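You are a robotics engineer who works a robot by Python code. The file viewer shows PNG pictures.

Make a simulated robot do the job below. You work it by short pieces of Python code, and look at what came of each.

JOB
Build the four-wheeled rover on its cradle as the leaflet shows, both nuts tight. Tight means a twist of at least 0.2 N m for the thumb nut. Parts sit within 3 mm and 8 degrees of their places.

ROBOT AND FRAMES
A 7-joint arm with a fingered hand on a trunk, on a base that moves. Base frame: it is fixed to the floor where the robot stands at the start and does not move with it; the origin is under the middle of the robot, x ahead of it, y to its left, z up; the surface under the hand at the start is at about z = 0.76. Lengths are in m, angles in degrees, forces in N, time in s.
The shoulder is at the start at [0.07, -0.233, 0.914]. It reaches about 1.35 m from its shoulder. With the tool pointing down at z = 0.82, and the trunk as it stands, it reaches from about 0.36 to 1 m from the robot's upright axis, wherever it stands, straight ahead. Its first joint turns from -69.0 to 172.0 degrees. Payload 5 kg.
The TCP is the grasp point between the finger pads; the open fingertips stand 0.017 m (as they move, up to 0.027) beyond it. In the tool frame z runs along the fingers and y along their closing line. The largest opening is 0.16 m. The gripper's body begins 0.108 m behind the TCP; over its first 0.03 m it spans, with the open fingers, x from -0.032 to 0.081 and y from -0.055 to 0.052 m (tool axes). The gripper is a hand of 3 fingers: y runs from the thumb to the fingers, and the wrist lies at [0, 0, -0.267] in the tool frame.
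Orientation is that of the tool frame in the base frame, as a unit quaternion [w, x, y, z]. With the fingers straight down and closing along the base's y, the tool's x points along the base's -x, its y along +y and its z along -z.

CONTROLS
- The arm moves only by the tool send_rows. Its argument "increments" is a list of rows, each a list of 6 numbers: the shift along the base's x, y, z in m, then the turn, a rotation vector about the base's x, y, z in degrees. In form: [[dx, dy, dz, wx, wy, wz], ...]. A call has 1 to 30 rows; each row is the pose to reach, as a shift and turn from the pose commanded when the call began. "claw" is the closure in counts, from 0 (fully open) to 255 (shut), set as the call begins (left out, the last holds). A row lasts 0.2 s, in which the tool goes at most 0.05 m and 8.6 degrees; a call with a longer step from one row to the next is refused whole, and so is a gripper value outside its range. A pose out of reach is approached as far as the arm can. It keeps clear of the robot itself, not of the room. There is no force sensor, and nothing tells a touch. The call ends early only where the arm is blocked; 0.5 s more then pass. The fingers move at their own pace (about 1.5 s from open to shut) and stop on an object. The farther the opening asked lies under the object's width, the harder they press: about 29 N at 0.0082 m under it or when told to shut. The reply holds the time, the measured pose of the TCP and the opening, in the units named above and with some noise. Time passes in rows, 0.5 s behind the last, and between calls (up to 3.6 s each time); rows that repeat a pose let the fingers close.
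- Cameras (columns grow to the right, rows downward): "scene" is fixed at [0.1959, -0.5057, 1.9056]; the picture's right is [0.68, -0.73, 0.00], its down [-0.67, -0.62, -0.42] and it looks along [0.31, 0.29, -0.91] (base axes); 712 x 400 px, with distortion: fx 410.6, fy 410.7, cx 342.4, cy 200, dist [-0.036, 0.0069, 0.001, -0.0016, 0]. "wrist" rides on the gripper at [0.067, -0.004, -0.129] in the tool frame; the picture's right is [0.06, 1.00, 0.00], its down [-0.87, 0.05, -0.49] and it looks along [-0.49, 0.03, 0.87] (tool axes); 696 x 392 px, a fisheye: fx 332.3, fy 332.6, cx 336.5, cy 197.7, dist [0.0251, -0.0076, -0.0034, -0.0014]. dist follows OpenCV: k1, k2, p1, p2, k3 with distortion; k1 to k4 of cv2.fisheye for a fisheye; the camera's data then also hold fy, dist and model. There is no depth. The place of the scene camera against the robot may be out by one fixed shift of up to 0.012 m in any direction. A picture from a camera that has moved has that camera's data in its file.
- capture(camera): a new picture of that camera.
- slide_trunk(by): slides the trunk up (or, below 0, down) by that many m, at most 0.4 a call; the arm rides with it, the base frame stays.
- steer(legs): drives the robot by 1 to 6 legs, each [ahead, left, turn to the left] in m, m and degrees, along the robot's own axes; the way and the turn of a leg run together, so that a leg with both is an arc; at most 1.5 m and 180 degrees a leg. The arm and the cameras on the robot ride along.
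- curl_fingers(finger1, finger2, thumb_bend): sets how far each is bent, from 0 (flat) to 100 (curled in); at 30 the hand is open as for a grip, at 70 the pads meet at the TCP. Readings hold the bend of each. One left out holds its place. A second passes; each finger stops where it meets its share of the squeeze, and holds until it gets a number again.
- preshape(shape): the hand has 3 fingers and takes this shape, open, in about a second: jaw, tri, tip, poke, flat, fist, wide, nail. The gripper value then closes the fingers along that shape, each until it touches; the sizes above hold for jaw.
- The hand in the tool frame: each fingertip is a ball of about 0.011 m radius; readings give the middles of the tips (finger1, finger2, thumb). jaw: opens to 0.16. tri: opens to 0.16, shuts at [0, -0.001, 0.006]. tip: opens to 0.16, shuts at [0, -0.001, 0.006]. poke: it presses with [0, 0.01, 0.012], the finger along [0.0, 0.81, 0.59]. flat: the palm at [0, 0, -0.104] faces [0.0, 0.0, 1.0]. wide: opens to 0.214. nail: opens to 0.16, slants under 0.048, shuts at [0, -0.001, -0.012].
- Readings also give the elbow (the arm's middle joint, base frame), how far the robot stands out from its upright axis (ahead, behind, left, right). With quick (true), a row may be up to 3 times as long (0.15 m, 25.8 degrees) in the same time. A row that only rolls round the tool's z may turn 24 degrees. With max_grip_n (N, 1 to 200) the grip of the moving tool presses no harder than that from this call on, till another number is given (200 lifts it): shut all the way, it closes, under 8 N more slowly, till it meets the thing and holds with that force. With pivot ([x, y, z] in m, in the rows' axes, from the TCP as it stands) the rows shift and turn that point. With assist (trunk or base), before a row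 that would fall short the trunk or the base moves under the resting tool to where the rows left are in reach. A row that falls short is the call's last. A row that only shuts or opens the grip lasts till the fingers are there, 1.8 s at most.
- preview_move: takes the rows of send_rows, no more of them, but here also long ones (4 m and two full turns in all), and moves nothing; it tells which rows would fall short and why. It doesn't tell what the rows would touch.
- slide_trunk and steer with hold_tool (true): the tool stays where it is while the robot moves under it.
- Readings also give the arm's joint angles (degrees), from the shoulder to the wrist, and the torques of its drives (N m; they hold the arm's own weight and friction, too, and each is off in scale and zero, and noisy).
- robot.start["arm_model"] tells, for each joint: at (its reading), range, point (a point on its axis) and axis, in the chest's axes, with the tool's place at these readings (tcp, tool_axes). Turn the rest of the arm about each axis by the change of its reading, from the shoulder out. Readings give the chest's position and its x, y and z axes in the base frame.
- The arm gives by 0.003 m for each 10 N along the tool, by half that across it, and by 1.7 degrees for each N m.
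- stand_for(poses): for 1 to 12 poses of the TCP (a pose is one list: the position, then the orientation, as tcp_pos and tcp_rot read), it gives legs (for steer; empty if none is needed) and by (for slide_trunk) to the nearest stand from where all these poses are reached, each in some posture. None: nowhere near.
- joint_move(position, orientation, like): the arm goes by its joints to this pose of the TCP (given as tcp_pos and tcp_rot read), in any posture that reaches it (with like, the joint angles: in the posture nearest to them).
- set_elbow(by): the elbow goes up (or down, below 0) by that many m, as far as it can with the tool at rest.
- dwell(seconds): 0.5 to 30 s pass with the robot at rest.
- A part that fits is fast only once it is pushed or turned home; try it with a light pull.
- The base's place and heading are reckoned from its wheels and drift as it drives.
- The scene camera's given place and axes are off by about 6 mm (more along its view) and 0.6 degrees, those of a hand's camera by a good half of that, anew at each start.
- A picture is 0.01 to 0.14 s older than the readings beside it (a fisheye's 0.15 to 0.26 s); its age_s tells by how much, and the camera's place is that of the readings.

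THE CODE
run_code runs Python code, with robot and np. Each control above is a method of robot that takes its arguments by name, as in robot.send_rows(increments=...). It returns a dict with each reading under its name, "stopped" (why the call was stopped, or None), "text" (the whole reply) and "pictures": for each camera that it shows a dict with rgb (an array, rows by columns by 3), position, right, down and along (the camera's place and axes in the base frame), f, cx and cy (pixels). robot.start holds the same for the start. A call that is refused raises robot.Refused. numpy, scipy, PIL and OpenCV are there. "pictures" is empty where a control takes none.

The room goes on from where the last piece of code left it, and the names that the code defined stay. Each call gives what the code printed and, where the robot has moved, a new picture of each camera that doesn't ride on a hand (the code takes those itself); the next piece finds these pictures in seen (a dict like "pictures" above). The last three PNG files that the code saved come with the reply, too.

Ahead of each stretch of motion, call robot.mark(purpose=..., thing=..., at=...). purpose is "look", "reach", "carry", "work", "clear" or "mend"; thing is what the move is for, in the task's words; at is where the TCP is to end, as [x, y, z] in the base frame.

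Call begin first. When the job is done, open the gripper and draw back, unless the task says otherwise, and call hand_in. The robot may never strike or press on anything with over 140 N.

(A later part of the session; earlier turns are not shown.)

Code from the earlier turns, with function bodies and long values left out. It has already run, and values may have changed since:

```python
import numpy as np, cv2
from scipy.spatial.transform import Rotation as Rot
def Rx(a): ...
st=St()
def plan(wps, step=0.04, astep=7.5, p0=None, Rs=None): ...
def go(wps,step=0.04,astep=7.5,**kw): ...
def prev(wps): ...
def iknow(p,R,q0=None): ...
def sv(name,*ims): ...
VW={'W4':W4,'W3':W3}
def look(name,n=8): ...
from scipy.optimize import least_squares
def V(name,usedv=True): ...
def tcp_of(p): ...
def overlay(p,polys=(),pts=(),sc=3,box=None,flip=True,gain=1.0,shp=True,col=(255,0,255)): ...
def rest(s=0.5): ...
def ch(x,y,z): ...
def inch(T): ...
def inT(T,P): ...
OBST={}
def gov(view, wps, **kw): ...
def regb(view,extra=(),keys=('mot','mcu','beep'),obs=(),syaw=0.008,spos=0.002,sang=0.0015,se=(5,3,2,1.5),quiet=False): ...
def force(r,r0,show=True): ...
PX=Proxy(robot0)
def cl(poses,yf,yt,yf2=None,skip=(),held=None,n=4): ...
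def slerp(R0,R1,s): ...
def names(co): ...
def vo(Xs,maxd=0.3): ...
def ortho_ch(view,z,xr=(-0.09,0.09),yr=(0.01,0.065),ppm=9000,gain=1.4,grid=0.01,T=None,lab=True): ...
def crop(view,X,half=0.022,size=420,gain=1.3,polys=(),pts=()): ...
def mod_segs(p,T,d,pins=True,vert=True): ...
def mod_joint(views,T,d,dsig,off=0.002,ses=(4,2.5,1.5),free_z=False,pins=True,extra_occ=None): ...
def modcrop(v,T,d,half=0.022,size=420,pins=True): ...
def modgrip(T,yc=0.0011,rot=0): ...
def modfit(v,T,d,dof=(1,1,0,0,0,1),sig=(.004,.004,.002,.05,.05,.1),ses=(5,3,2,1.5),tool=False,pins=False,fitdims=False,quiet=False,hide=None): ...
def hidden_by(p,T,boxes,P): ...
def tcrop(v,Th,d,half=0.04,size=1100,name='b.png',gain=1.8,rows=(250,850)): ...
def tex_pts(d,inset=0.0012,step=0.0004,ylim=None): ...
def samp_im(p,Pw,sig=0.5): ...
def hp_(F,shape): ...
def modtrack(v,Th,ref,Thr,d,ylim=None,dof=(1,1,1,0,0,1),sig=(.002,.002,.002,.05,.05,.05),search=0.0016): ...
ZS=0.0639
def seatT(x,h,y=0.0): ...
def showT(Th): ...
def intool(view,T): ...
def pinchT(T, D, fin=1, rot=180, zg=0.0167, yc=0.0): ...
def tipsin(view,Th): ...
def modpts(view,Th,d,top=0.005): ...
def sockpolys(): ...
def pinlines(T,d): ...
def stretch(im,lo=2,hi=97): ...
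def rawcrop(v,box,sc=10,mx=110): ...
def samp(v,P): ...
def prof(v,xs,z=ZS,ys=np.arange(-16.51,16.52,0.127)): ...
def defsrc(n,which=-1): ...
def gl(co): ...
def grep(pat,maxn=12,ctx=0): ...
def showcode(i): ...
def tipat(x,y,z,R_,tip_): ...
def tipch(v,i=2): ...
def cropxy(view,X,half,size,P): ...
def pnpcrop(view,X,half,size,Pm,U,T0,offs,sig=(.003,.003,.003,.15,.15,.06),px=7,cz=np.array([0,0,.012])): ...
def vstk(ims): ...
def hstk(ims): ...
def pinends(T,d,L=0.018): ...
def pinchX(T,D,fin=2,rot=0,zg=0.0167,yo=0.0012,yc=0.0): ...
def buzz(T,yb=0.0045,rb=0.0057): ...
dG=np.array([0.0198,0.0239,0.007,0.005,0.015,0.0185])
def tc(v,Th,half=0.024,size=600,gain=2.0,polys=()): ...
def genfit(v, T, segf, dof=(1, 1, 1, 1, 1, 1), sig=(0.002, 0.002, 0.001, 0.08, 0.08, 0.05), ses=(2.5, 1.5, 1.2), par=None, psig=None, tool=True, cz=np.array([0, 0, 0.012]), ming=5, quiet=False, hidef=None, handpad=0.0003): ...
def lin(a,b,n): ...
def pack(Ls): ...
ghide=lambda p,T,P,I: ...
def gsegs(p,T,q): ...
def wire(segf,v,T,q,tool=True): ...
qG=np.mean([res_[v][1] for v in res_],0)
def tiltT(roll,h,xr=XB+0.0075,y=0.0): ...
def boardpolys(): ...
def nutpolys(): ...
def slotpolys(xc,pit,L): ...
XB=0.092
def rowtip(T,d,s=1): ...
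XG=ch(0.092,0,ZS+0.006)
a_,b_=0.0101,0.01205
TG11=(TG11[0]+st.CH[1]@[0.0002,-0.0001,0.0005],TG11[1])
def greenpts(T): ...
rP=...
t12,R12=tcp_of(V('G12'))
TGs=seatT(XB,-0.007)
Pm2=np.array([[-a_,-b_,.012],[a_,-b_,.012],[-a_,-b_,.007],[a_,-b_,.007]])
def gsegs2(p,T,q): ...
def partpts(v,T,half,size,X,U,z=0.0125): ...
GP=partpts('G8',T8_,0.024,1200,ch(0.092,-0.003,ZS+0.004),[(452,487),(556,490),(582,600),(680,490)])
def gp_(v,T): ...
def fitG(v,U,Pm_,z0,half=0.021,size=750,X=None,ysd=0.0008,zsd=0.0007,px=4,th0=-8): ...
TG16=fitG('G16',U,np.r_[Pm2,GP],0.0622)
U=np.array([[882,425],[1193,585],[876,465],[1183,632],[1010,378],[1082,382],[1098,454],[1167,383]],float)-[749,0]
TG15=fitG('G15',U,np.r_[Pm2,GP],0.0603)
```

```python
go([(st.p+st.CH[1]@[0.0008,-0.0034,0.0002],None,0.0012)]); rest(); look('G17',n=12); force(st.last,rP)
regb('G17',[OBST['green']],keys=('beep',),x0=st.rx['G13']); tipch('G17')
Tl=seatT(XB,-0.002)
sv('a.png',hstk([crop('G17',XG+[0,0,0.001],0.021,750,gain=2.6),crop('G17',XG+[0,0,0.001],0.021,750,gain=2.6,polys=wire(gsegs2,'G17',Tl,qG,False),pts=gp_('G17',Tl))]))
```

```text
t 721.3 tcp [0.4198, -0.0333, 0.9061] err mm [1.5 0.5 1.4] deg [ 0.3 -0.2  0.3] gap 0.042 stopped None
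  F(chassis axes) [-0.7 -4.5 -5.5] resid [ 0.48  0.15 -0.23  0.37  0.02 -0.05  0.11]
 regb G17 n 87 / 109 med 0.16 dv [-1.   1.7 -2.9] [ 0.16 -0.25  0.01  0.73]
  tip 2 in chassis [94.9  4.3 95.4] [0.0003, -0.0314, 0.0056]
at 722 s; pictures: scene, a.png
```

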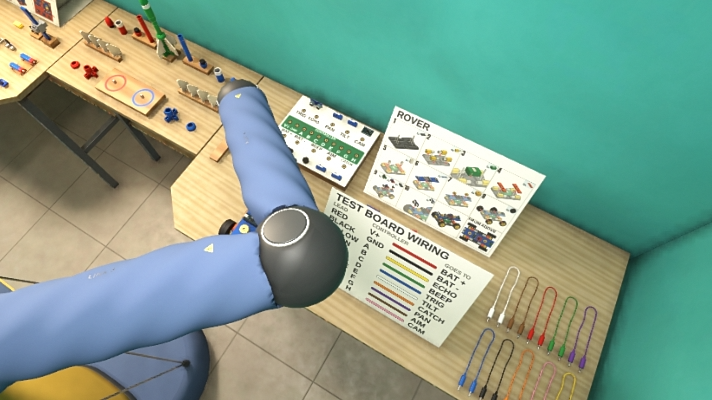

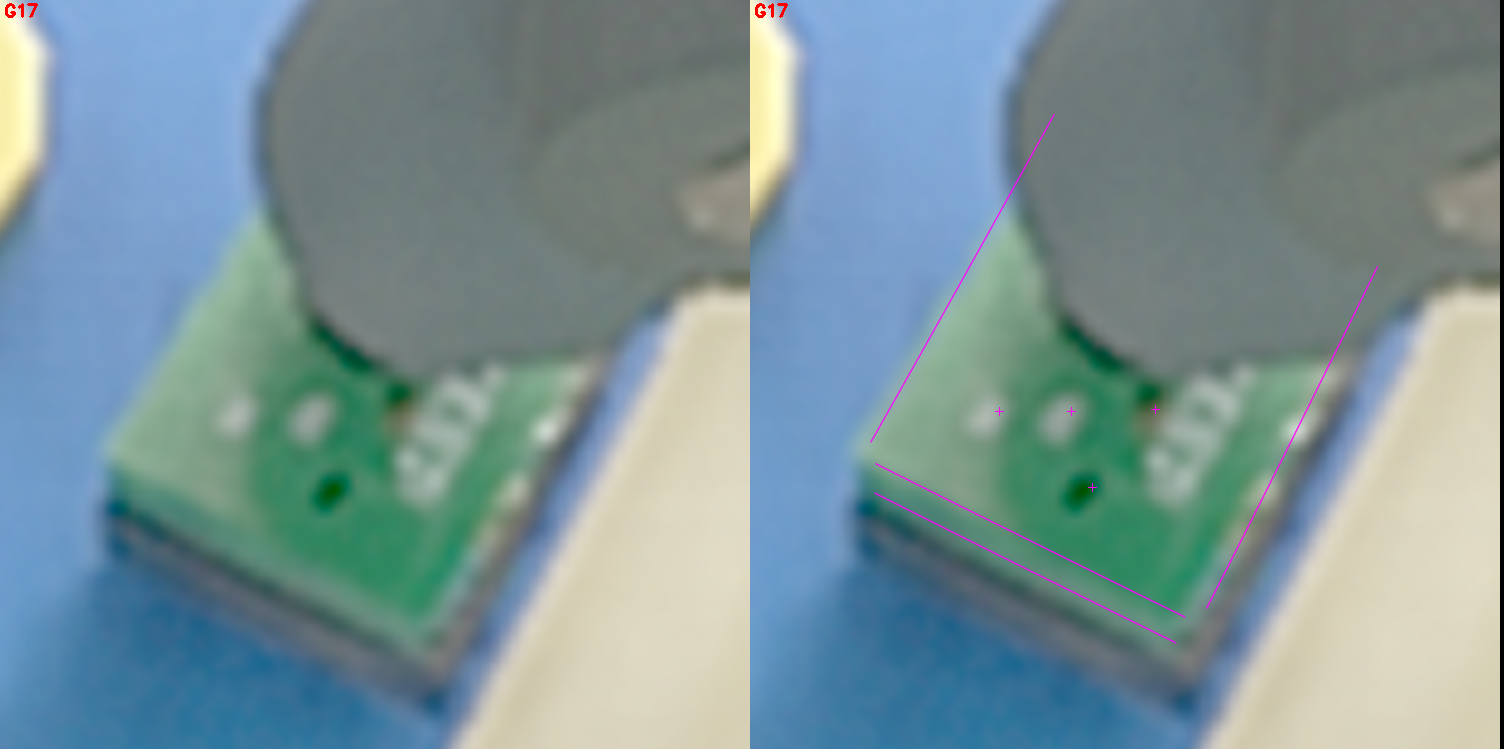

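```python
DY=0.0438
for fin in(1,2):
    for T_,nm in((TG11,'tilted'),(seatT(XB,-0.0015),'level'),(seatT(XB,-0.007),'seated')):
        pk,Rk=pinchT(T_,DY,fin,180,zg=0.019)
        a=(0.026,0.027,0.05) if fin==1 else (0.05,0.027,0.026)
        print(fin,nm,cl([(pk,Rk)],*a,n=4,skip=('green',)),iknow(pk,Rk)[:2])
pk,Rk=pinchT(seatT(XB,-0.007),DY,1,180,zg=0.019)
for y2 in(0.026,0.04,0.05,0.07): print(y2,inch((pk+Rk@[-0.015,y2,0.006],Rk))[0],cl([(pk,Rk)],0.02,0.021,y2,n=3,skip=('green',)))
```

```text
1 tilted [('pcb', -1.3, 'thtip'), ('sock', 9.3, 'thtip'), ('nutF', 17.3, 'f2tip'), ('wRL', 22.4, 'thtip')] (array([ 106.,   28., -136.,  104.,  -73.,    1.,  -90.]), np.True_)
1 level [('sock', 8.2, 'f1tip'), ('pcb', 9.2, 'thtip'), ('nutF', 16.5, 'f2tip'), ('wRR', 25.9, 'f2tip')] (array([  99.,   50., -119.,  107.,  -67.,   -1., -104.]), np.True_)
1 seated [('pcb', 3.7, 'thtip'), ('sock', 5.6, 'f1tip'), ('nutF', 15.8, 'f2tip'), ('wRR', 20.9, 'f2tip')] (array([  98.,   50., -119.,  107.,  -67.,   -2., -104.]), np.True_)
2 tilted [('pcb', -1.1, 'thtip'), ('sock', 9.3, 'thtip'), ('wRL', 21.0, 'thtip'), ('nutF', 22.9, 'thtip')] (array([ 106.,   28., -136.,  102.,  -72.,    2., -131.]), np.True_)
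2 level [('sock', 8.2, 'f2tip'), ('pcb', 9.2, 'thtip'), ('nutF', 20.9, 'thtip'), ('studs', 31.6, 'thtip')] (array([ 100.,   48., -121.,  105.,  -66.,    0., -144.]), np.True_)
2 seated [('pcb', 3.7, 'thtip'), ('sock', 5.6, 'f2tip'), ('nutF', 20.2, 'thtip'), ('wRL', 28.5, 'thtip')] (array([  99.,   48., -121.,  105.,  -66.,   -0., -145.]), np.True_)
0.026 [ 62.  -16.7  69.9] [('nutF', -5.3, 'f2tip'), ('sock', 0.5, 'f1tip'), ('pcb', 3.7, 'thtip')]
0.04 [ 57.2 -29.9  69.9] [('sock', 0.5, 'f1tip'), ('pcb', 3.7, 'thtip'), ('nutF', 6.5, 'f2tip')]
0.05 [ 53.7 -39.3  69.9] [('sock', 0.5, 'f1tip'), ('pcb', 3.7, 'thtip'), ('nutF', 15.8, 'f2tip')]
0.07 [ 46.9 -58.1  69.9] [('sock', 0.5, 'f1tip'), ('pcb', 3.7, 'thtip'), ('nutF', 18.9, 'thtip')]
at 722 s; pictures: none, as the robot has not moved
```

```python
t17,R17=tcp_of(V('G17')); e12=t12-VW['G12']['cmd_p']; E12=R12@VW['G12']['cmd_R'].T
Tmid=(ch(XB,0.001,ZS-0.0015),st.CH[1]@Rx(-14))
pk,Rk=pinchT(Tmid,DY,1,180,zg=0.019); ph=pk+Rk[:,2]*-0.030
tw=st.p+e12; Rw=E12@st.R
wps=[(tw+st.CH[1]@[0,0.002,0.003],Rw,0.002),(tw+st.CH[1]@[0,0.004,0.012],Rw,0.009),((tw+ph)/2+[0,0,0.012],slerp(Rw,Rk,0.5),0.02),(ph+[0,0,0.003],Rk,0.02),(ph,Rk,0.01)]
c_=cl(plan([(w_[0],w_[1],0.002) for w_ in wps],p0=tw,Rs=Rw,astep=2)[6:],0.0236,0.0314,yf2=0.019,n=4); print(c_)
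wc=[(w_[0]-e12,E12.T@w_[1],w_[2]) for w_ in wps]
if c_[0][1]>3 and 'every row is in reach' in prev(wc):
    PX.mark(purpose='mend',thing='green beeper module, cocked in its socket: gripped by its ends',at=pk.tolist())
    go(wc,astep=8.4,max_grip_n=24)
    r=PX.curl_fingers(finger1=60,finger2=49,thumb_bend=61); st.last=r; print(r['fingertips'],r['joint angles']); look('G18',n=12)
    regb('G18',[OBST['green']],keys=('beep','mot'),x0=st.rx['G17'])
    sv('a.png',overlay(V('G18'),sockpolys()+nutpolys()+boardpolys(),sc=2,gain=1.2))
    sv('b.png',hstk([crop('G18',XG,0.024,750,gain=2.4,polys=pp) for pp in((),sockpolys()+wire(gsegs,'G18',TG11,qG,False))]))
```

```text
[('green', 14.3, 'thtip'), ('nutF', 25.4, 'f2tip'), ('studs', 28.1, 'f2tip'), ('sock', 31.3, 'thtip')]
every row is in reach
fingertips at the last pose, as now bent (base frame): [[0.447, -0.034, 0.911], [0.418, -0.025, 0.909], [0.44, 0.021, 0.899]]
t 724.4 tcp [0.4338, -0.0044, 0.91] err mm [ 2.4 -0.5 -2.4] deg [0.2 0.3 0.2] gap 0.0412 stopped None
[[0.0146, 0.0302, 0.0077], [-0.0152, 0.051, 0.0068], [-0.0005, -0.0293, 0.0054]] [106.1, 38.2, -127.8, 109.0, -73.0, -1.7, -92.1]
 regb G18 n 336 / 403 med 0.21 dv [-1.4 -0.6 -2.8] [ 0.15 -0.25  0.04  1.17]
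at 726 s; pictures: scene, a.png, b.png
```

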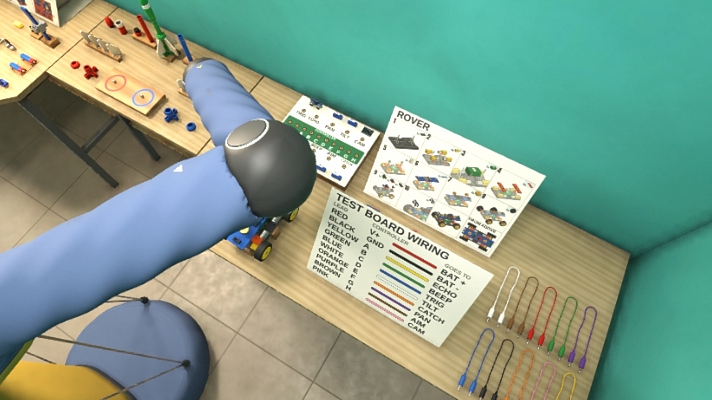

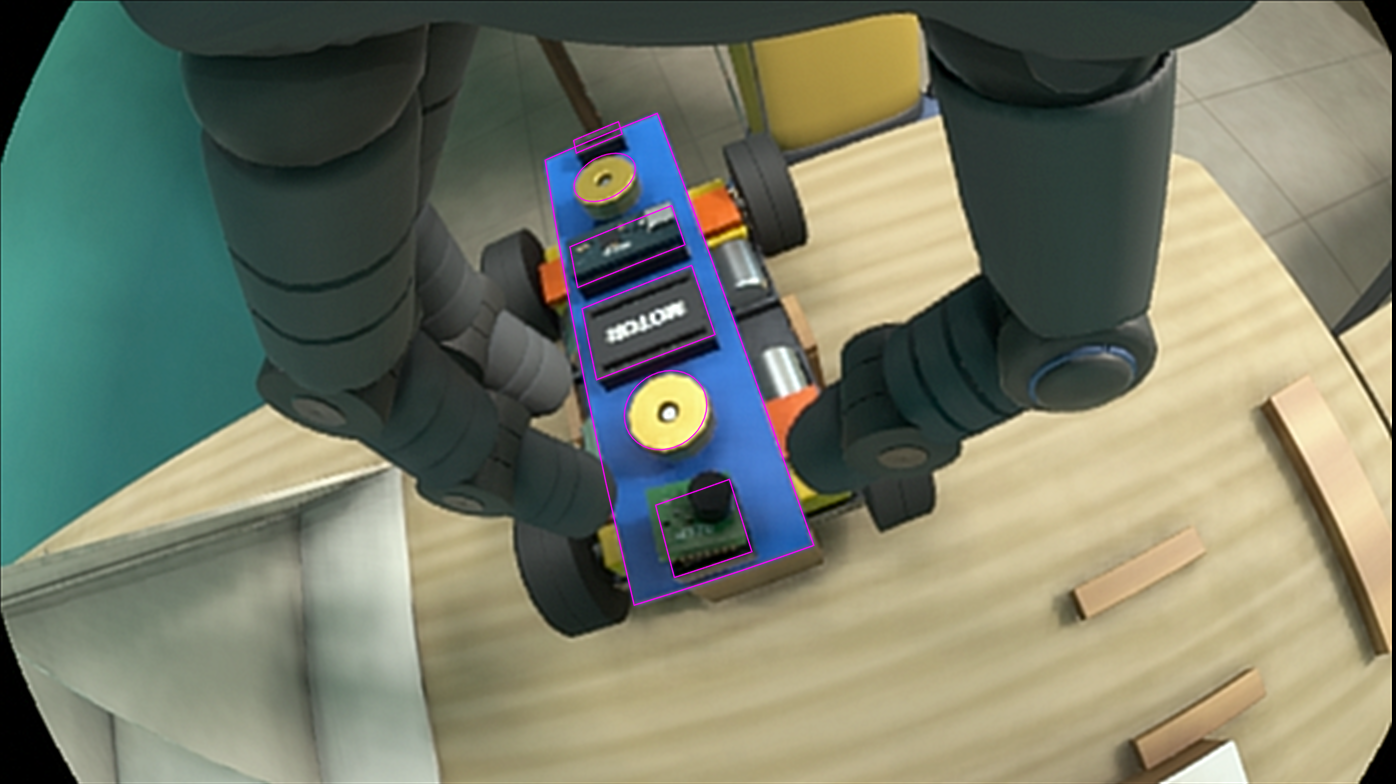

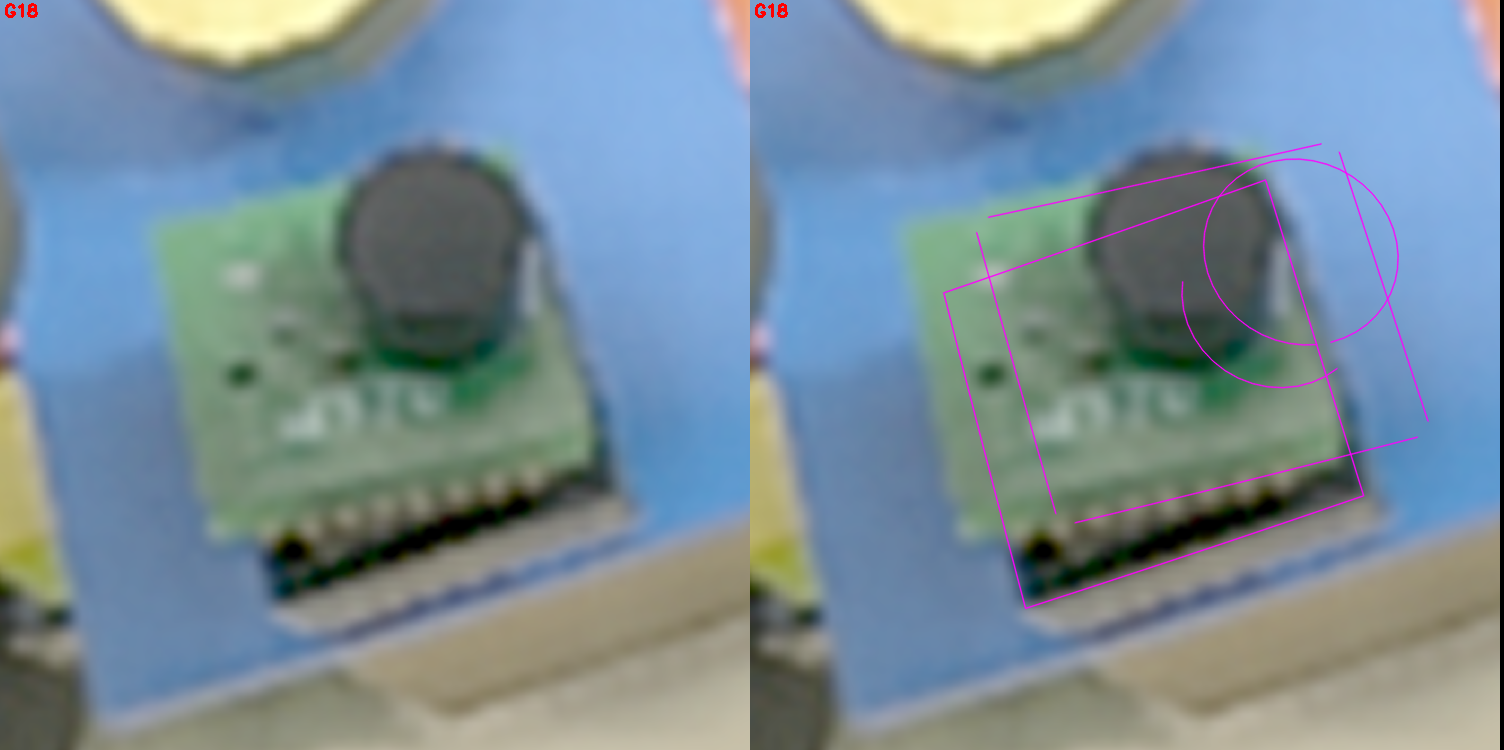

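```python
U=np.array([[152,225],[205,490],[590,425],[510,148],[212,543],[592,462],[432,235],[241,275],[285,328],[241,376],[343,365]],float)
Pm4=np.r_[[[-a_,-b_,.012],[a_,-b_,.012],[a_,b_,.012],[-a_,b_,.012],[a_,-b_,.007],[a_,b_,.007],[qG[2],qG[3],qG[5]]],GP]
TG18=pnpcrop('G18',XG,0.024,750,Pm4,U,(ch(XB,-0.002,ZS-0.001),st.CH[1]@Rx(-8)),np.array([-1.,-1.]),sig=(.003,.003,.001,.2,.2,.1),px=4); print(inch(TG18)); pinends(TG18,dG,0.009)
TG18b,_=genfit('G18',TG18,gsegs,par=qG,hidef=ghide,ming=4,tool=False,ses=(2,1.5,1.2),sig=(.002,.002,.0005,.08,.08,.05)); print(inch(TG18b)); pinends(TG18b,dG,0.009)
pins=lambda T:[inT(T,np.array([[.0075,y,0],[.0075,y,.007]])) for y in(-.009,.009)]
sv('b.png',hstk([crop('G18',XG,0.02,750,gain=2.4,polys=slotpolys(XB,0.015,0.019)[1:]+wire(gsegs,'G18',T_,qG,False)+pins(T_)) for T_ in(TG18,TG18b)]))
```

```text
resid [ -4.   2.  -2.  17.   0.  -0.   4.   4.  -0.  -3.  -3.  -3.   3.  -6.
   8.   2.   2. -10.   1.  -5.  -9.   2.] sd [ 0.3  0.1  0.7 20.5 20.8  8.9]
(array([91.7, -2.1, 62.3]), array([-14.46,  -8.63,  -0.5 ]))
[[83.9, -10.7, 63.4], [84.7, 6.7, 58.9], [98.7, -10.9, 65.6], [99.5, 6.6, 61.2]]
 fit G18 n 101 / 156 d [ 0.1  0.   0.4 42.1 46.4 -5.6] sd [ 0.23  0.05  0.4  11.72 14.42  7.96] edges [-0.02, -0.09, -0.1, 0.03, -0.05, 0.33]
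(array([91.3, -1.5, 62.5]), array([-11.92,  -6.11,  -1.42]))
[[83.4, -10.1, 63.5], [84.2, 7.5, 59.8], [98.3, -10.5, 65.1], [99.1, 7.1, 61.4]]
at 726 s; pictures: b.png
```

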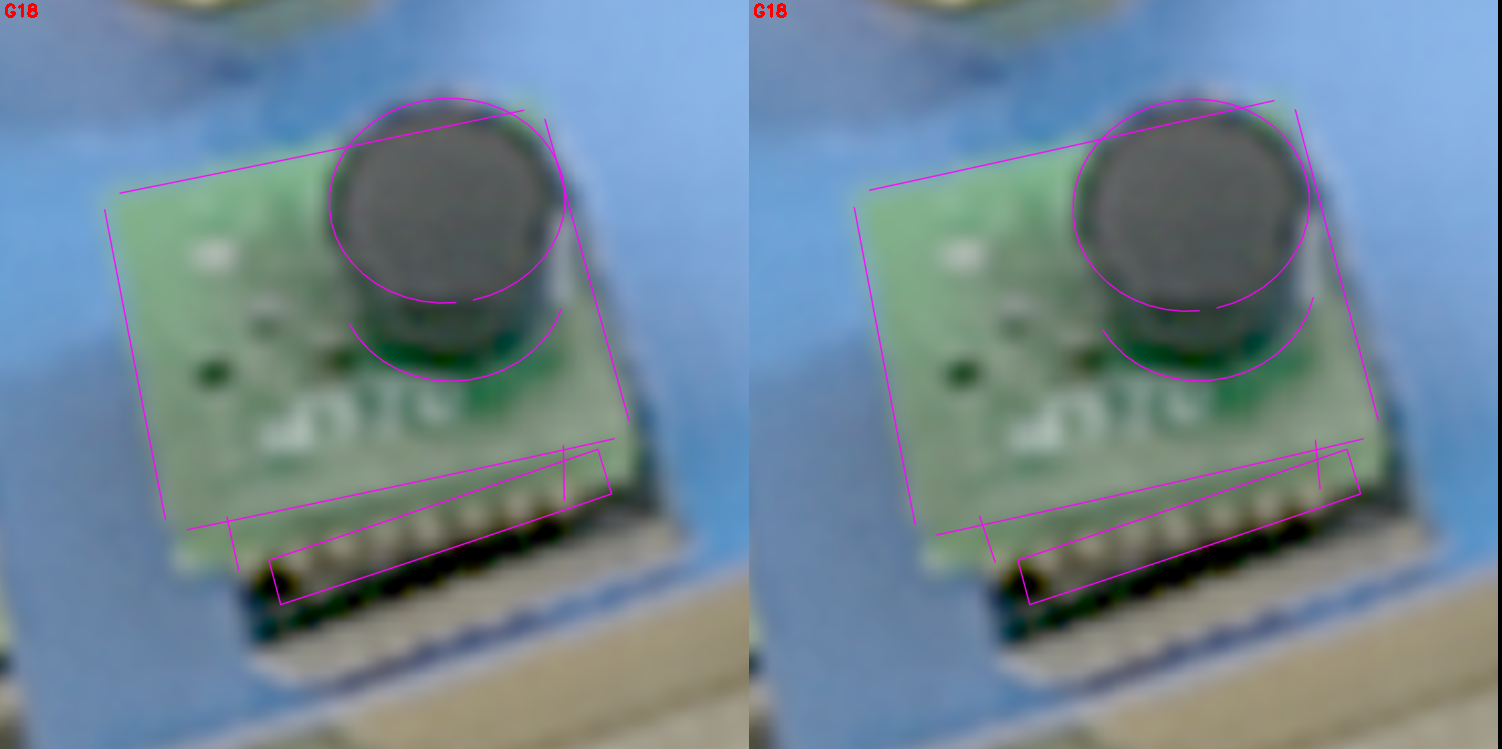

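```python
TG18=((TG18[0]+TG18b[0])/2,slerp(TG18[1],TG18b[1],0.5)); OBST['green']=greenpts(TG18)
pk,Rk=pinchT(TG18,DY,1,180,zg=0.0185,yc=0.0003)
t18,R18=tcp_of(V('G18'))
wps=[(pk-Rk[:,2]*0.016,Rk,0.008),(pk-Rk[:,2]*0.004,Rk,0.006),(pk,Rk,0.004)]
c_=cl(plan([(w_[0],w_[1],0.002) for w_ in wps],p0=t18,Rs=R18,astep=2),0.0302,0.0293,yf2=0.051,n=4); print(c_)
if c_[0][1]>1 and 'every row is in reach' in prev(wps):
    gov('G18',wps); rest(); look('G19',n=12); rP=st.last
    regb('G19',[OBST['green']],keys=('beep','mot'),x0=st.rx['G18'])
    TG19,_=genfit('G19',TG18,gsegs,par=qG,hidef=ghide,ming=4,tool=False,ses=(3,2,1.5,1.2),sig=(.002,.002,.0007,.05,.05,.05)); print(inch(TG19))
    ThG=intool('G19',TG19); tipsin('G19',ThG)
    sv('b.png',crop('G19',XG,0.036,1100,gain=2.2,polys=wire(gsegs,'G19',TG19,qG,False))[200:900])
```

```text
[('pcb', 2.1, 'thtip'), ('green', 7.0, 'thtip'), ('sock', 8.0, 'thtip'), ('nutF', 15.6, 'f2tip')]
every row is in reach
fingertips at the last pose, as now bent (base frame): [[0.447, -0.049, 0.88], [0.414, -0.066, 0.878], [0.443, 0.012, 0.869]]
t 726.9 tcp [0.4336, -0.0147, 0.8828] err mm [ 1.9 -0.8 -1.3] deg [0.1 0.3 0.1] gap 0.0473 stopped None
 regb G19 n 311 / 413 med 0.27 dv [ 0.8 -0.9 -1.6] [ 0.13 -0.26  0.04  1.1 ]
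 fit G19 n 107 / 156 d [ 1.4 -0.1  0.8 14.8 27.8 -0.6] sd [ 0.17  0.06  0.4  10.78  9.69  6.72] edges [-0.14, -0.0, -0.75, 0.01, -0.11, 0.36]
(array([92.5, -1.5, 63.2]), array([-12.29,  -5.83,  -1.36]))
  in tool [ 7.4  0.2 18.9] yaw 160.0 up [1.6 0.2]
  tips in part [[-3.8, -30.5, 11.5], [-38.6, -40.2, 11.8], [2.4, 30.6, 13.1]]
at 727 s; pictures: scene, b.png
```

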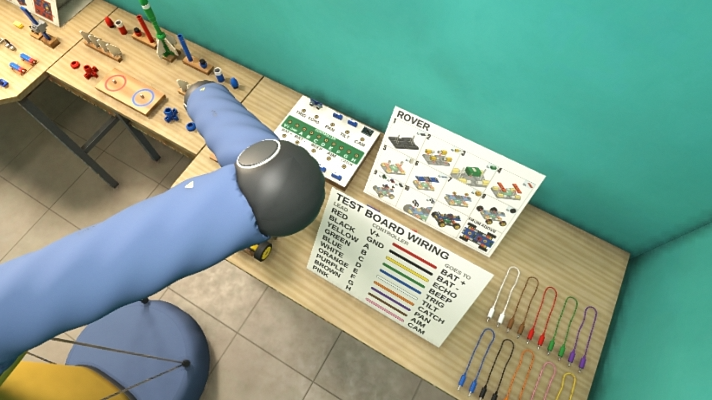

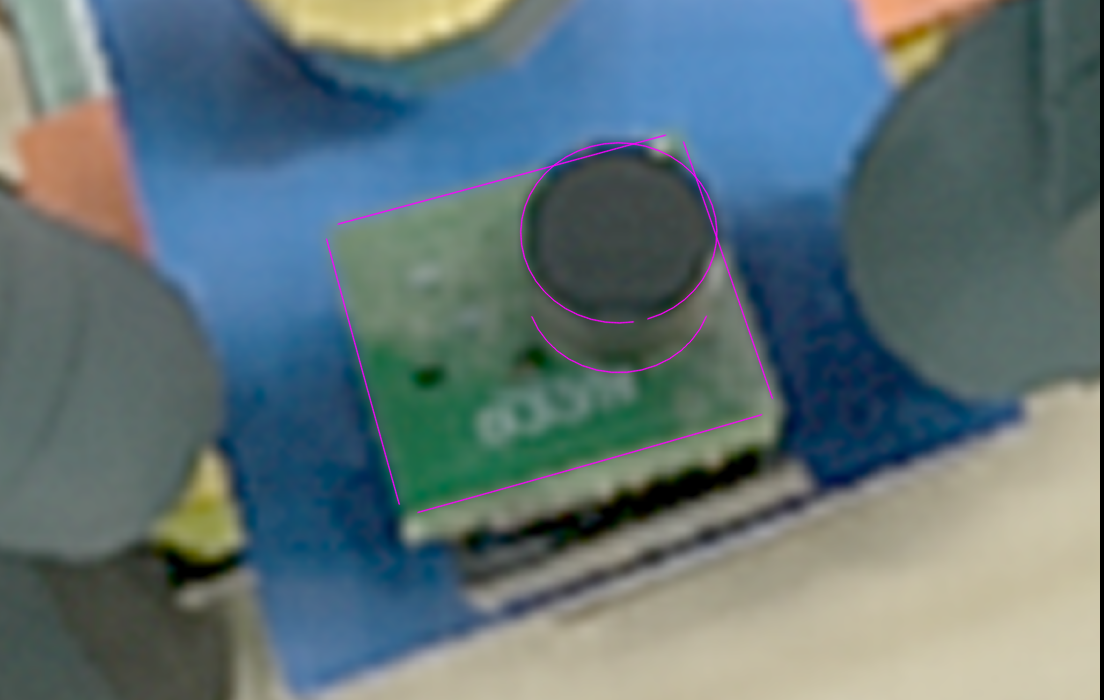

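```python
r=PX.curl_fingers(finger1=69,thumb_bend=69); st.last=r; print(r['fingertips'],r['bend'],r['finger_gap']); look('G20',n=12); force(r,rP)
regb('G20',[OBST['green']],keys=('beep','mot'),x0=st.rx['G19'])
TG20,_=genfit('G20',TG19,gsegs,par=qG,hidef=ghide,ming=4,tool=False,ses=(4,2,1.5,1.2),sig=(.002,.002,.0007,.05,.05,.05)); print(inch(TG20))
ThG=intool('G20',TG20); tipsin('G20',ThG)
sv('b.png',crop('G20',XG,0.036,1100,gain=2.2,polys=wire(gsegs,'G20',TG20,qG,False))[200:900])
```

```text
[[0.0155, 0.0103, 0.0059], [-0.0148, 0.0512, 0.0066], [-0.0005, -0.0132, 0.0058]] [70.0, 49.0, 69.0] 0.0138
  F(chassis axes) [-0.8 -0.8 -3.4] resid [-0.05 -0.83 -0.12 -0.13 -0.03  0.01  0.08]
 regb G20 n 282 / 377 med 0.14 dv [ 0.8 -1.6 -2. ] [ 0.11 -0.27  0.06  1.59]
 fit G20 n 22 / 156 d [ 1.7 -0.3 -0.1  9.  14.  26.8] sd [ 0.27  0.26  0.64 43.89 40.42 27.19] edges [None, -0.01, 0.05, None, 0.04, 0.3]
(array([94. , -1.7, 63.3]), array([-11.9 ,  -4.72,  -0.02]))
  in tool [ 8.   0.9 18.8] yaw 158.9 up [2.7 0.3]
  tips in part [[3.0, -11.2, 13.3], [-39.9, -38.4, 11.4], [-3.4, 16.5, 12.5]]
at 729 s; pictures: scene, b.png
```

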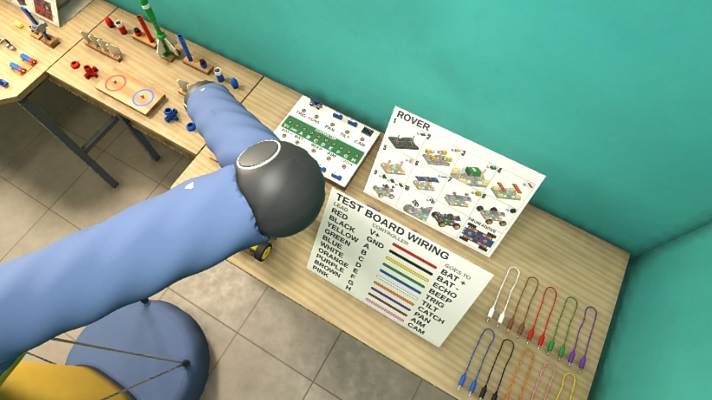

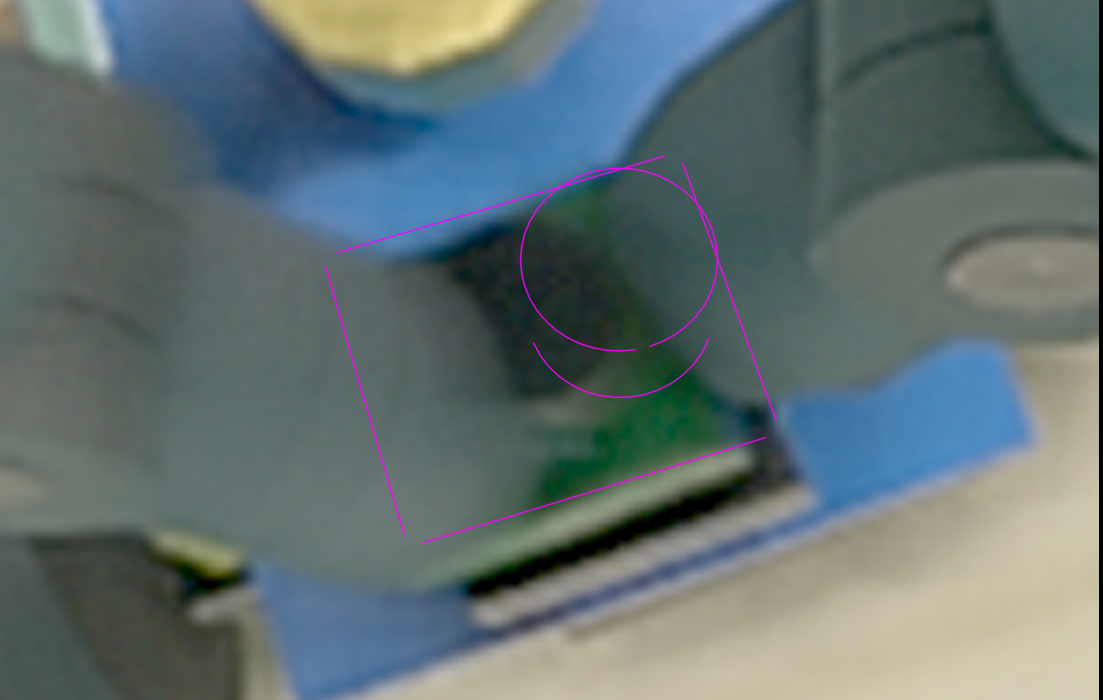

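```python
look('G21',n=24); st.dv['G21']=st.dv['G20']; st.rx['G21']=st.rx['G20']
tipch('G21',0); tipch('G21',2)
sv('a.png',crop('G21',XG,0.024,1100,gain=3.0))
sv('b.png',crop('G21',XG,0.024,1100,gain=3.0,polys=sockpolys()+wire(gsegs2,'G21',TGs,qG,False)+wire(gsegs,'G21',TGs,qG,False)[4:]))
sv('c.png',overlay(V('G21'),sockpolys()+nutpolys()+boardpolys(),sc=2,gain=1.4))
```

```text
tip 0 in chassis [ 95.2 -10.5  79.3] [0.0155, 0.0103, 0.0059]
  tip 2 in chassis [89.3 16.4 72.3] [-0.0005, -0.0132, 0.0058]
at 735 s; pictures: a.png, b.png, c.png
```

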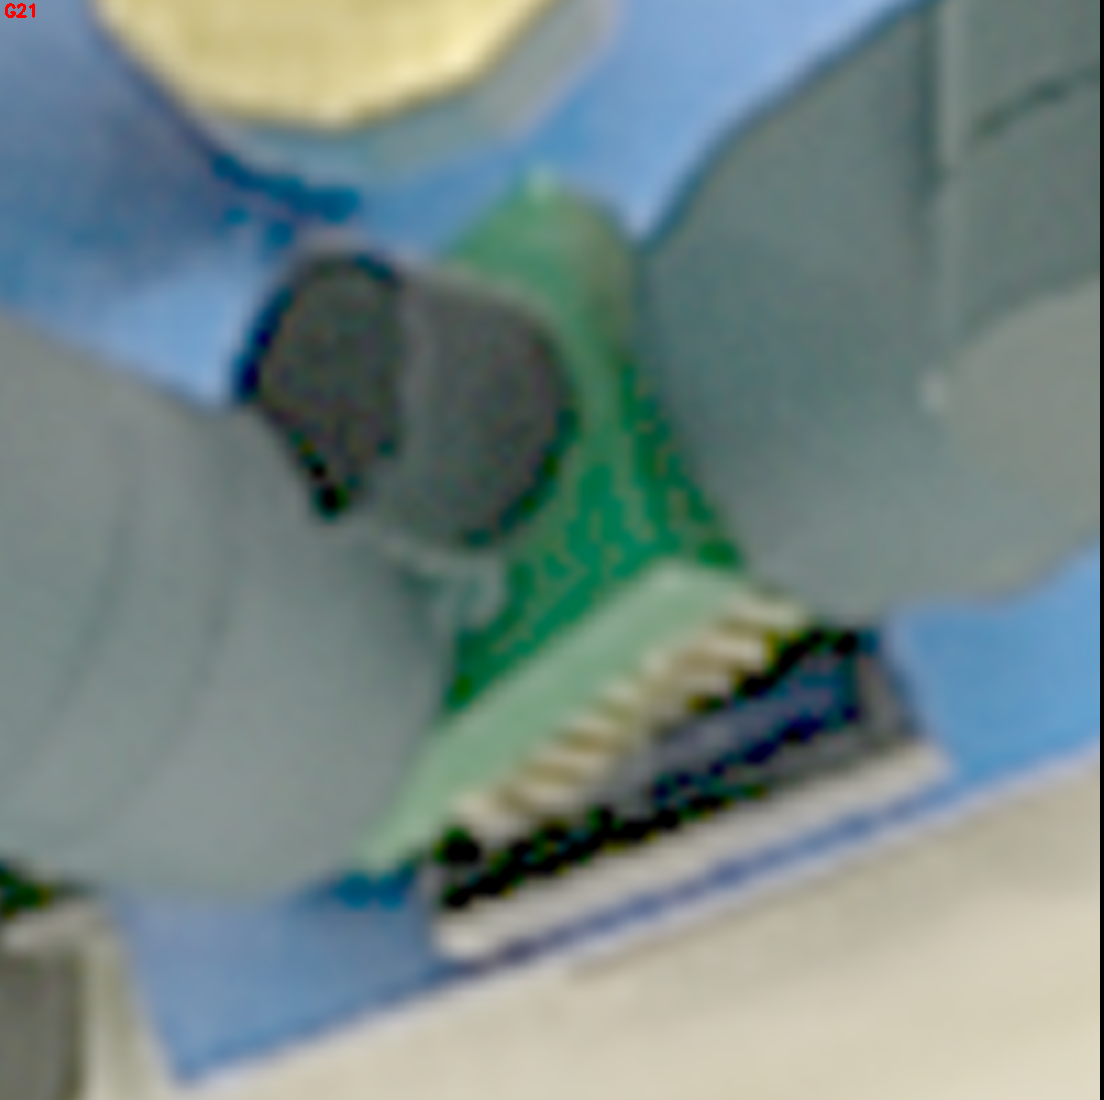

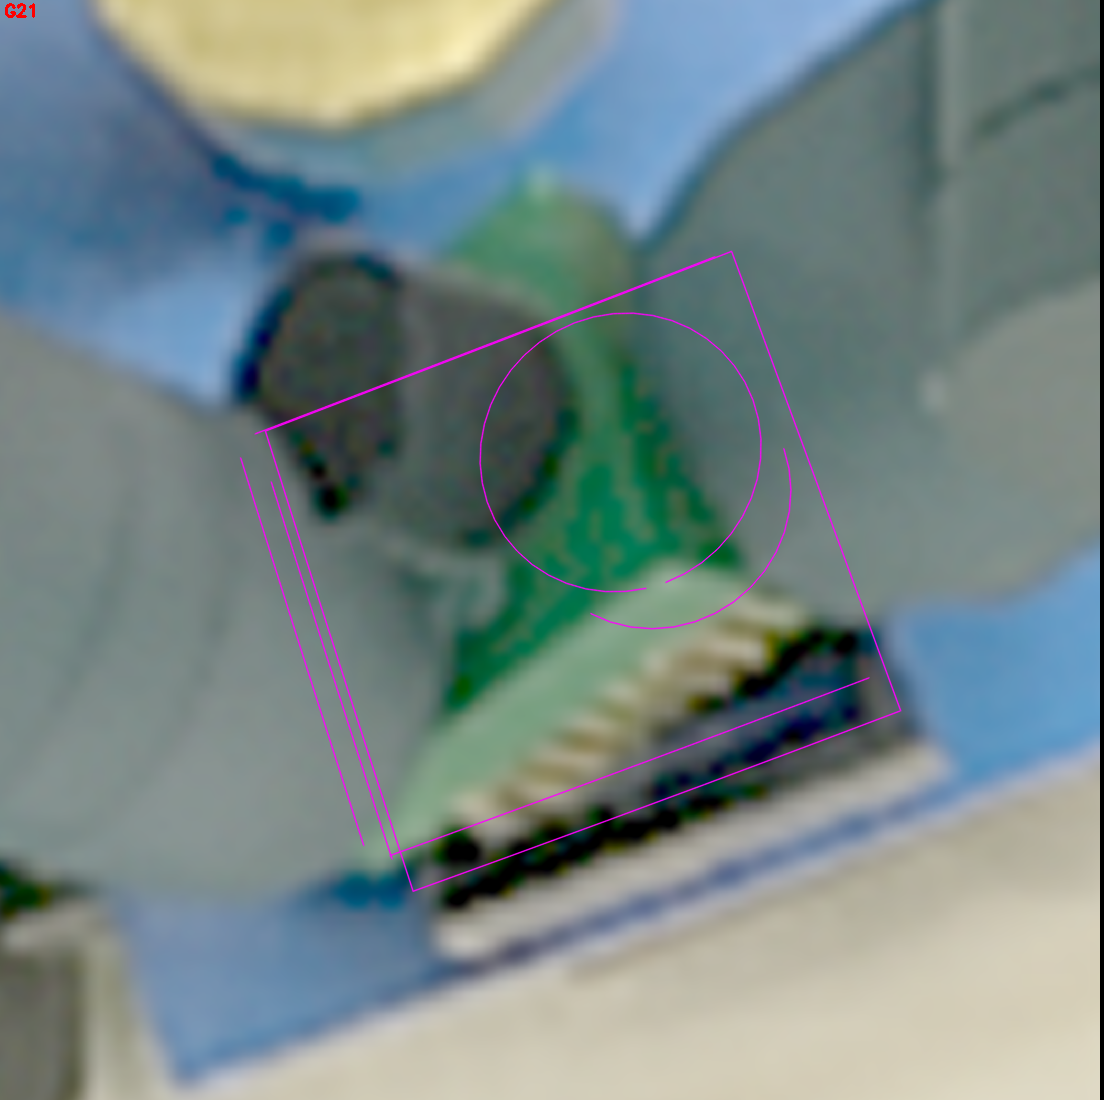

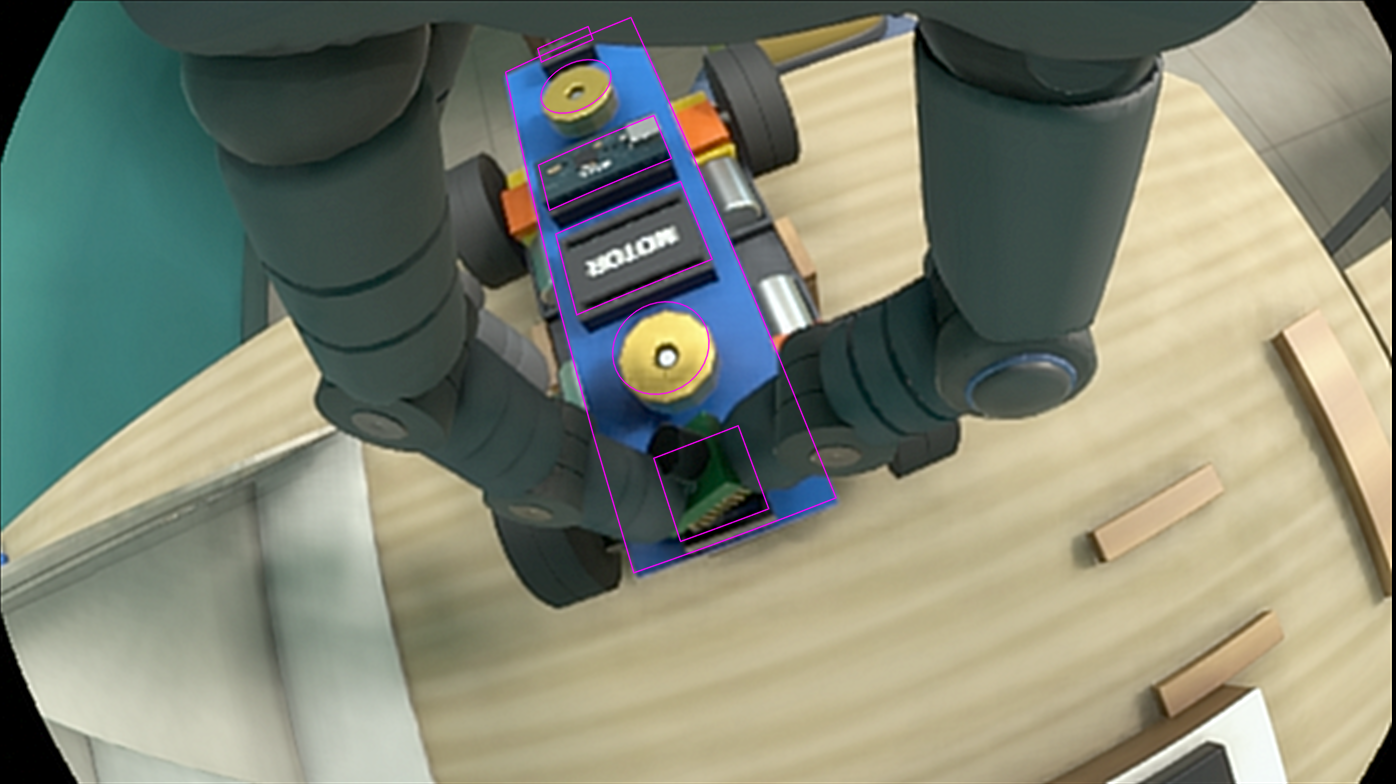

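```python
rc=robot.capture(camera='wrist'); print(rc['text'][:600])
st.last=dict(st.last); st.last.update({k:v for k,v in rc.items() if k not in('pictures',)})
look('G22',n=24); force(st.last,rP)
regb('G22',[modpts('G22',ThG,dG,top=0.01)],keys=('beep','mot'),x0=st.rx['G19'],se=(7,5,3,2,1.5))
tipch('G22',0); tipch('G22',2)
sv('a.png',crop('G22',XG,0.024,1100,gain=3.0))
sv('c.png',overlay(V('G22'),sockpolys()+nutpolys()+boardpolys(),sc=2,gain=1.4))
```

```text
taken
  F(chassis axes) [-0.8 -0.8 -3.4] resid [-0.05 -0.83 -0.12 -0.13 -0.03  0.01  0.08]
 regb G22 n 285 / 380 med 0.14 dv [ 1.1 -1.5 -2.5] [ 0.11 -0.28  0.05  1.43]
  tip 0 in chassis [ 95.4 -10.6  78.6] [0.0155, 0.0103, 0.0059]
  tip 2 in chassis [89.6 16.3 71.6] [-0.0005, -0.0132, 0.0058]
at 740 s; pictures: a.png, c.png
```

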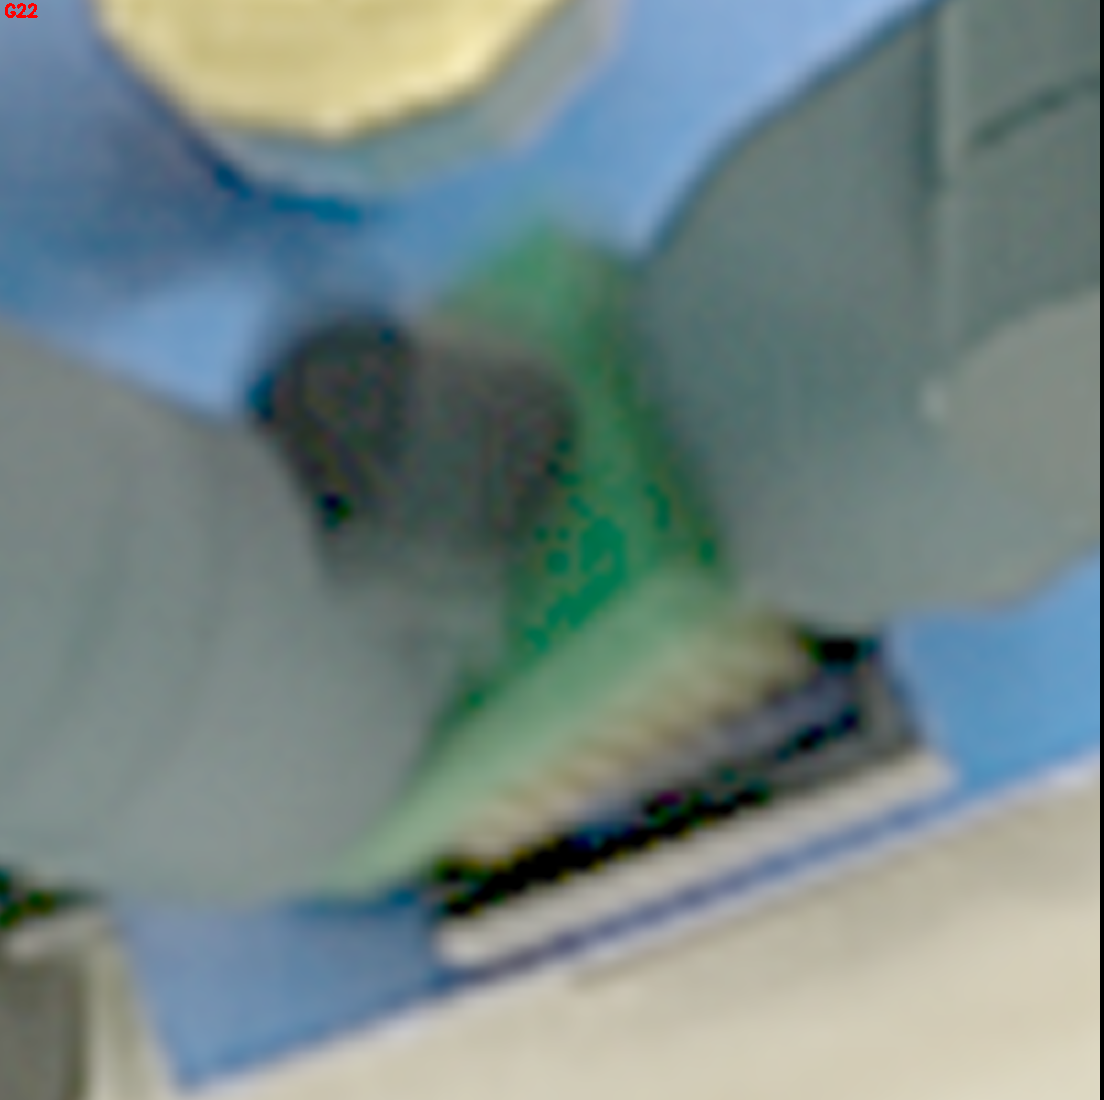

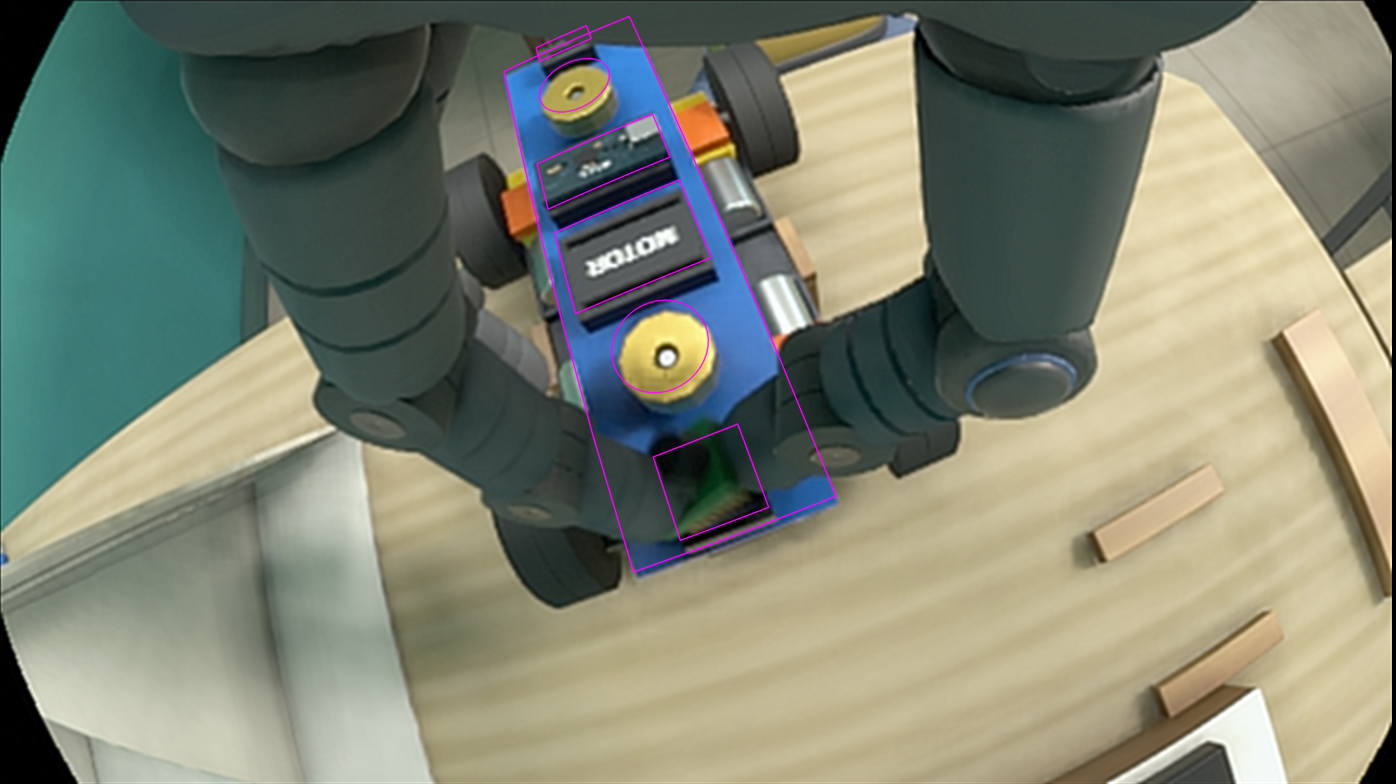

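```python
fr=[]
for i in range(6):
    look('tmp%d'%i,n=1); fr.append(rawcrop('tmp%d'%i,(310,195,400,285),sc=5,mx=130))
sv('a.png',vstk([hstk(fr[:3]),hstk(fr[3:])]))
```

```text
at 744 s; pictures: a.png
```

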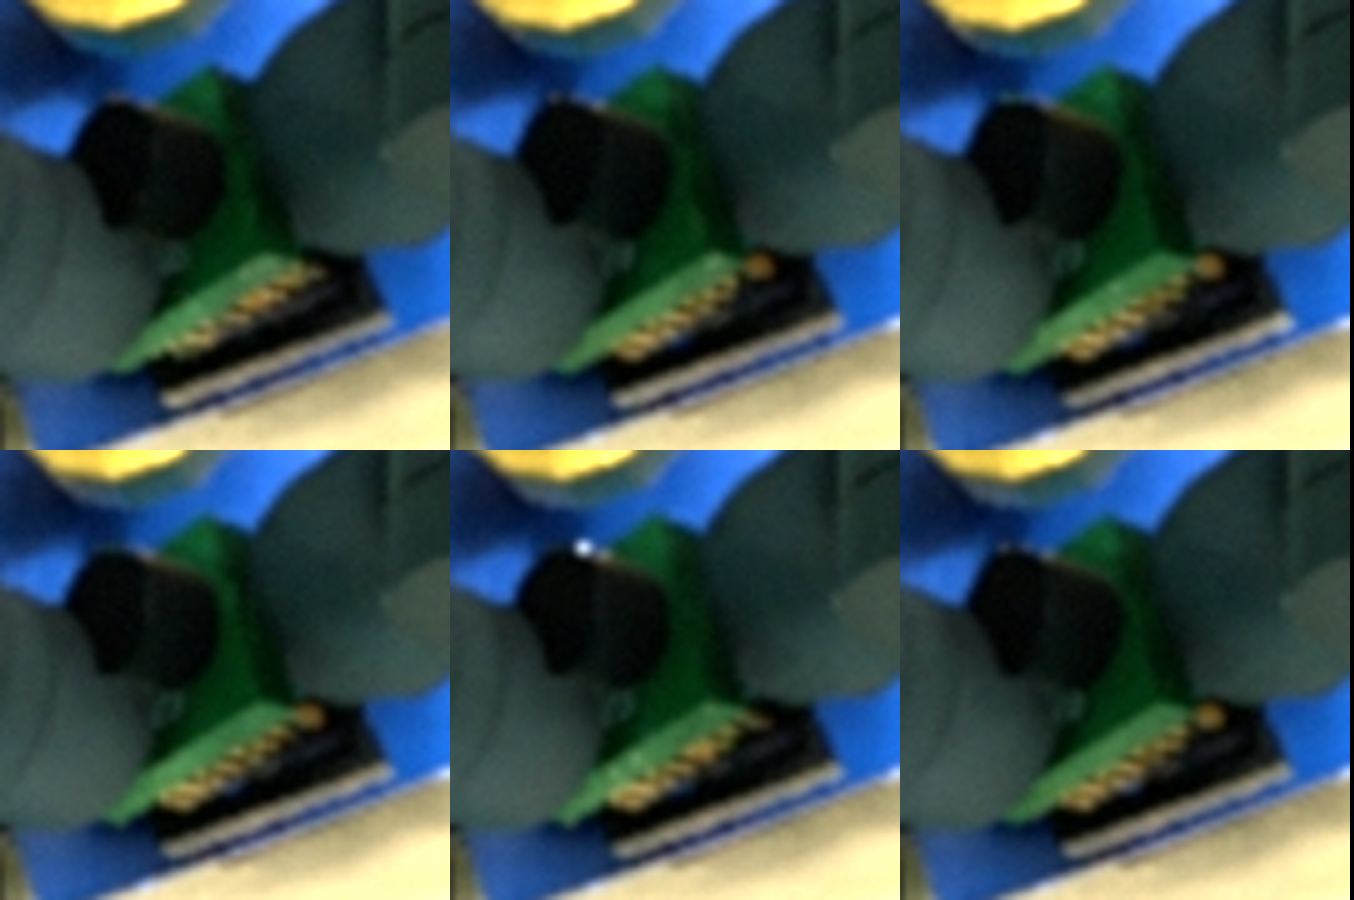

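```python
look('G23',n=4)
x_=st.rx['G18'].copy()
OBST.pop('green',None)
best=None
for dx in(-0.001,0,0.001):
    x1=x_.copy(); x1[:3]+=st.CH[1]@[dx-0.001,0,0]
    regb('G23',[modpts('G23',ThG,dG,top=0.01)],keys=('beep','mot'),x0=x1,se=(2,1.5,1.2))
sv('c.png',overlay(V('G23'),sockpolys()+nutpolys()+boardpolys(),sc=4,box=(200,0,500,330),gain=1.6))
sv('a.png',crop('G23',XG,0.024,1100,gain=3.0))
```

```text
regb G23 n 275 / 380 med 0.14 dv [-2.4 -1.6 -2.7] [ 0.13 -0.27  0.05  1.41]
 regb G23 n 280 / 380 med 0.15 dv [-2.1 -1.6 -2.4] [ 0.13 -0.27  0.05  1.39]
 regb G23 n 305 / 380 med 0.22 dv [-1.2 -1.6 -1.7] [ 0.14 -0.26  0.05  1.37]
at 748 s; pictures: c.png, a.png
```

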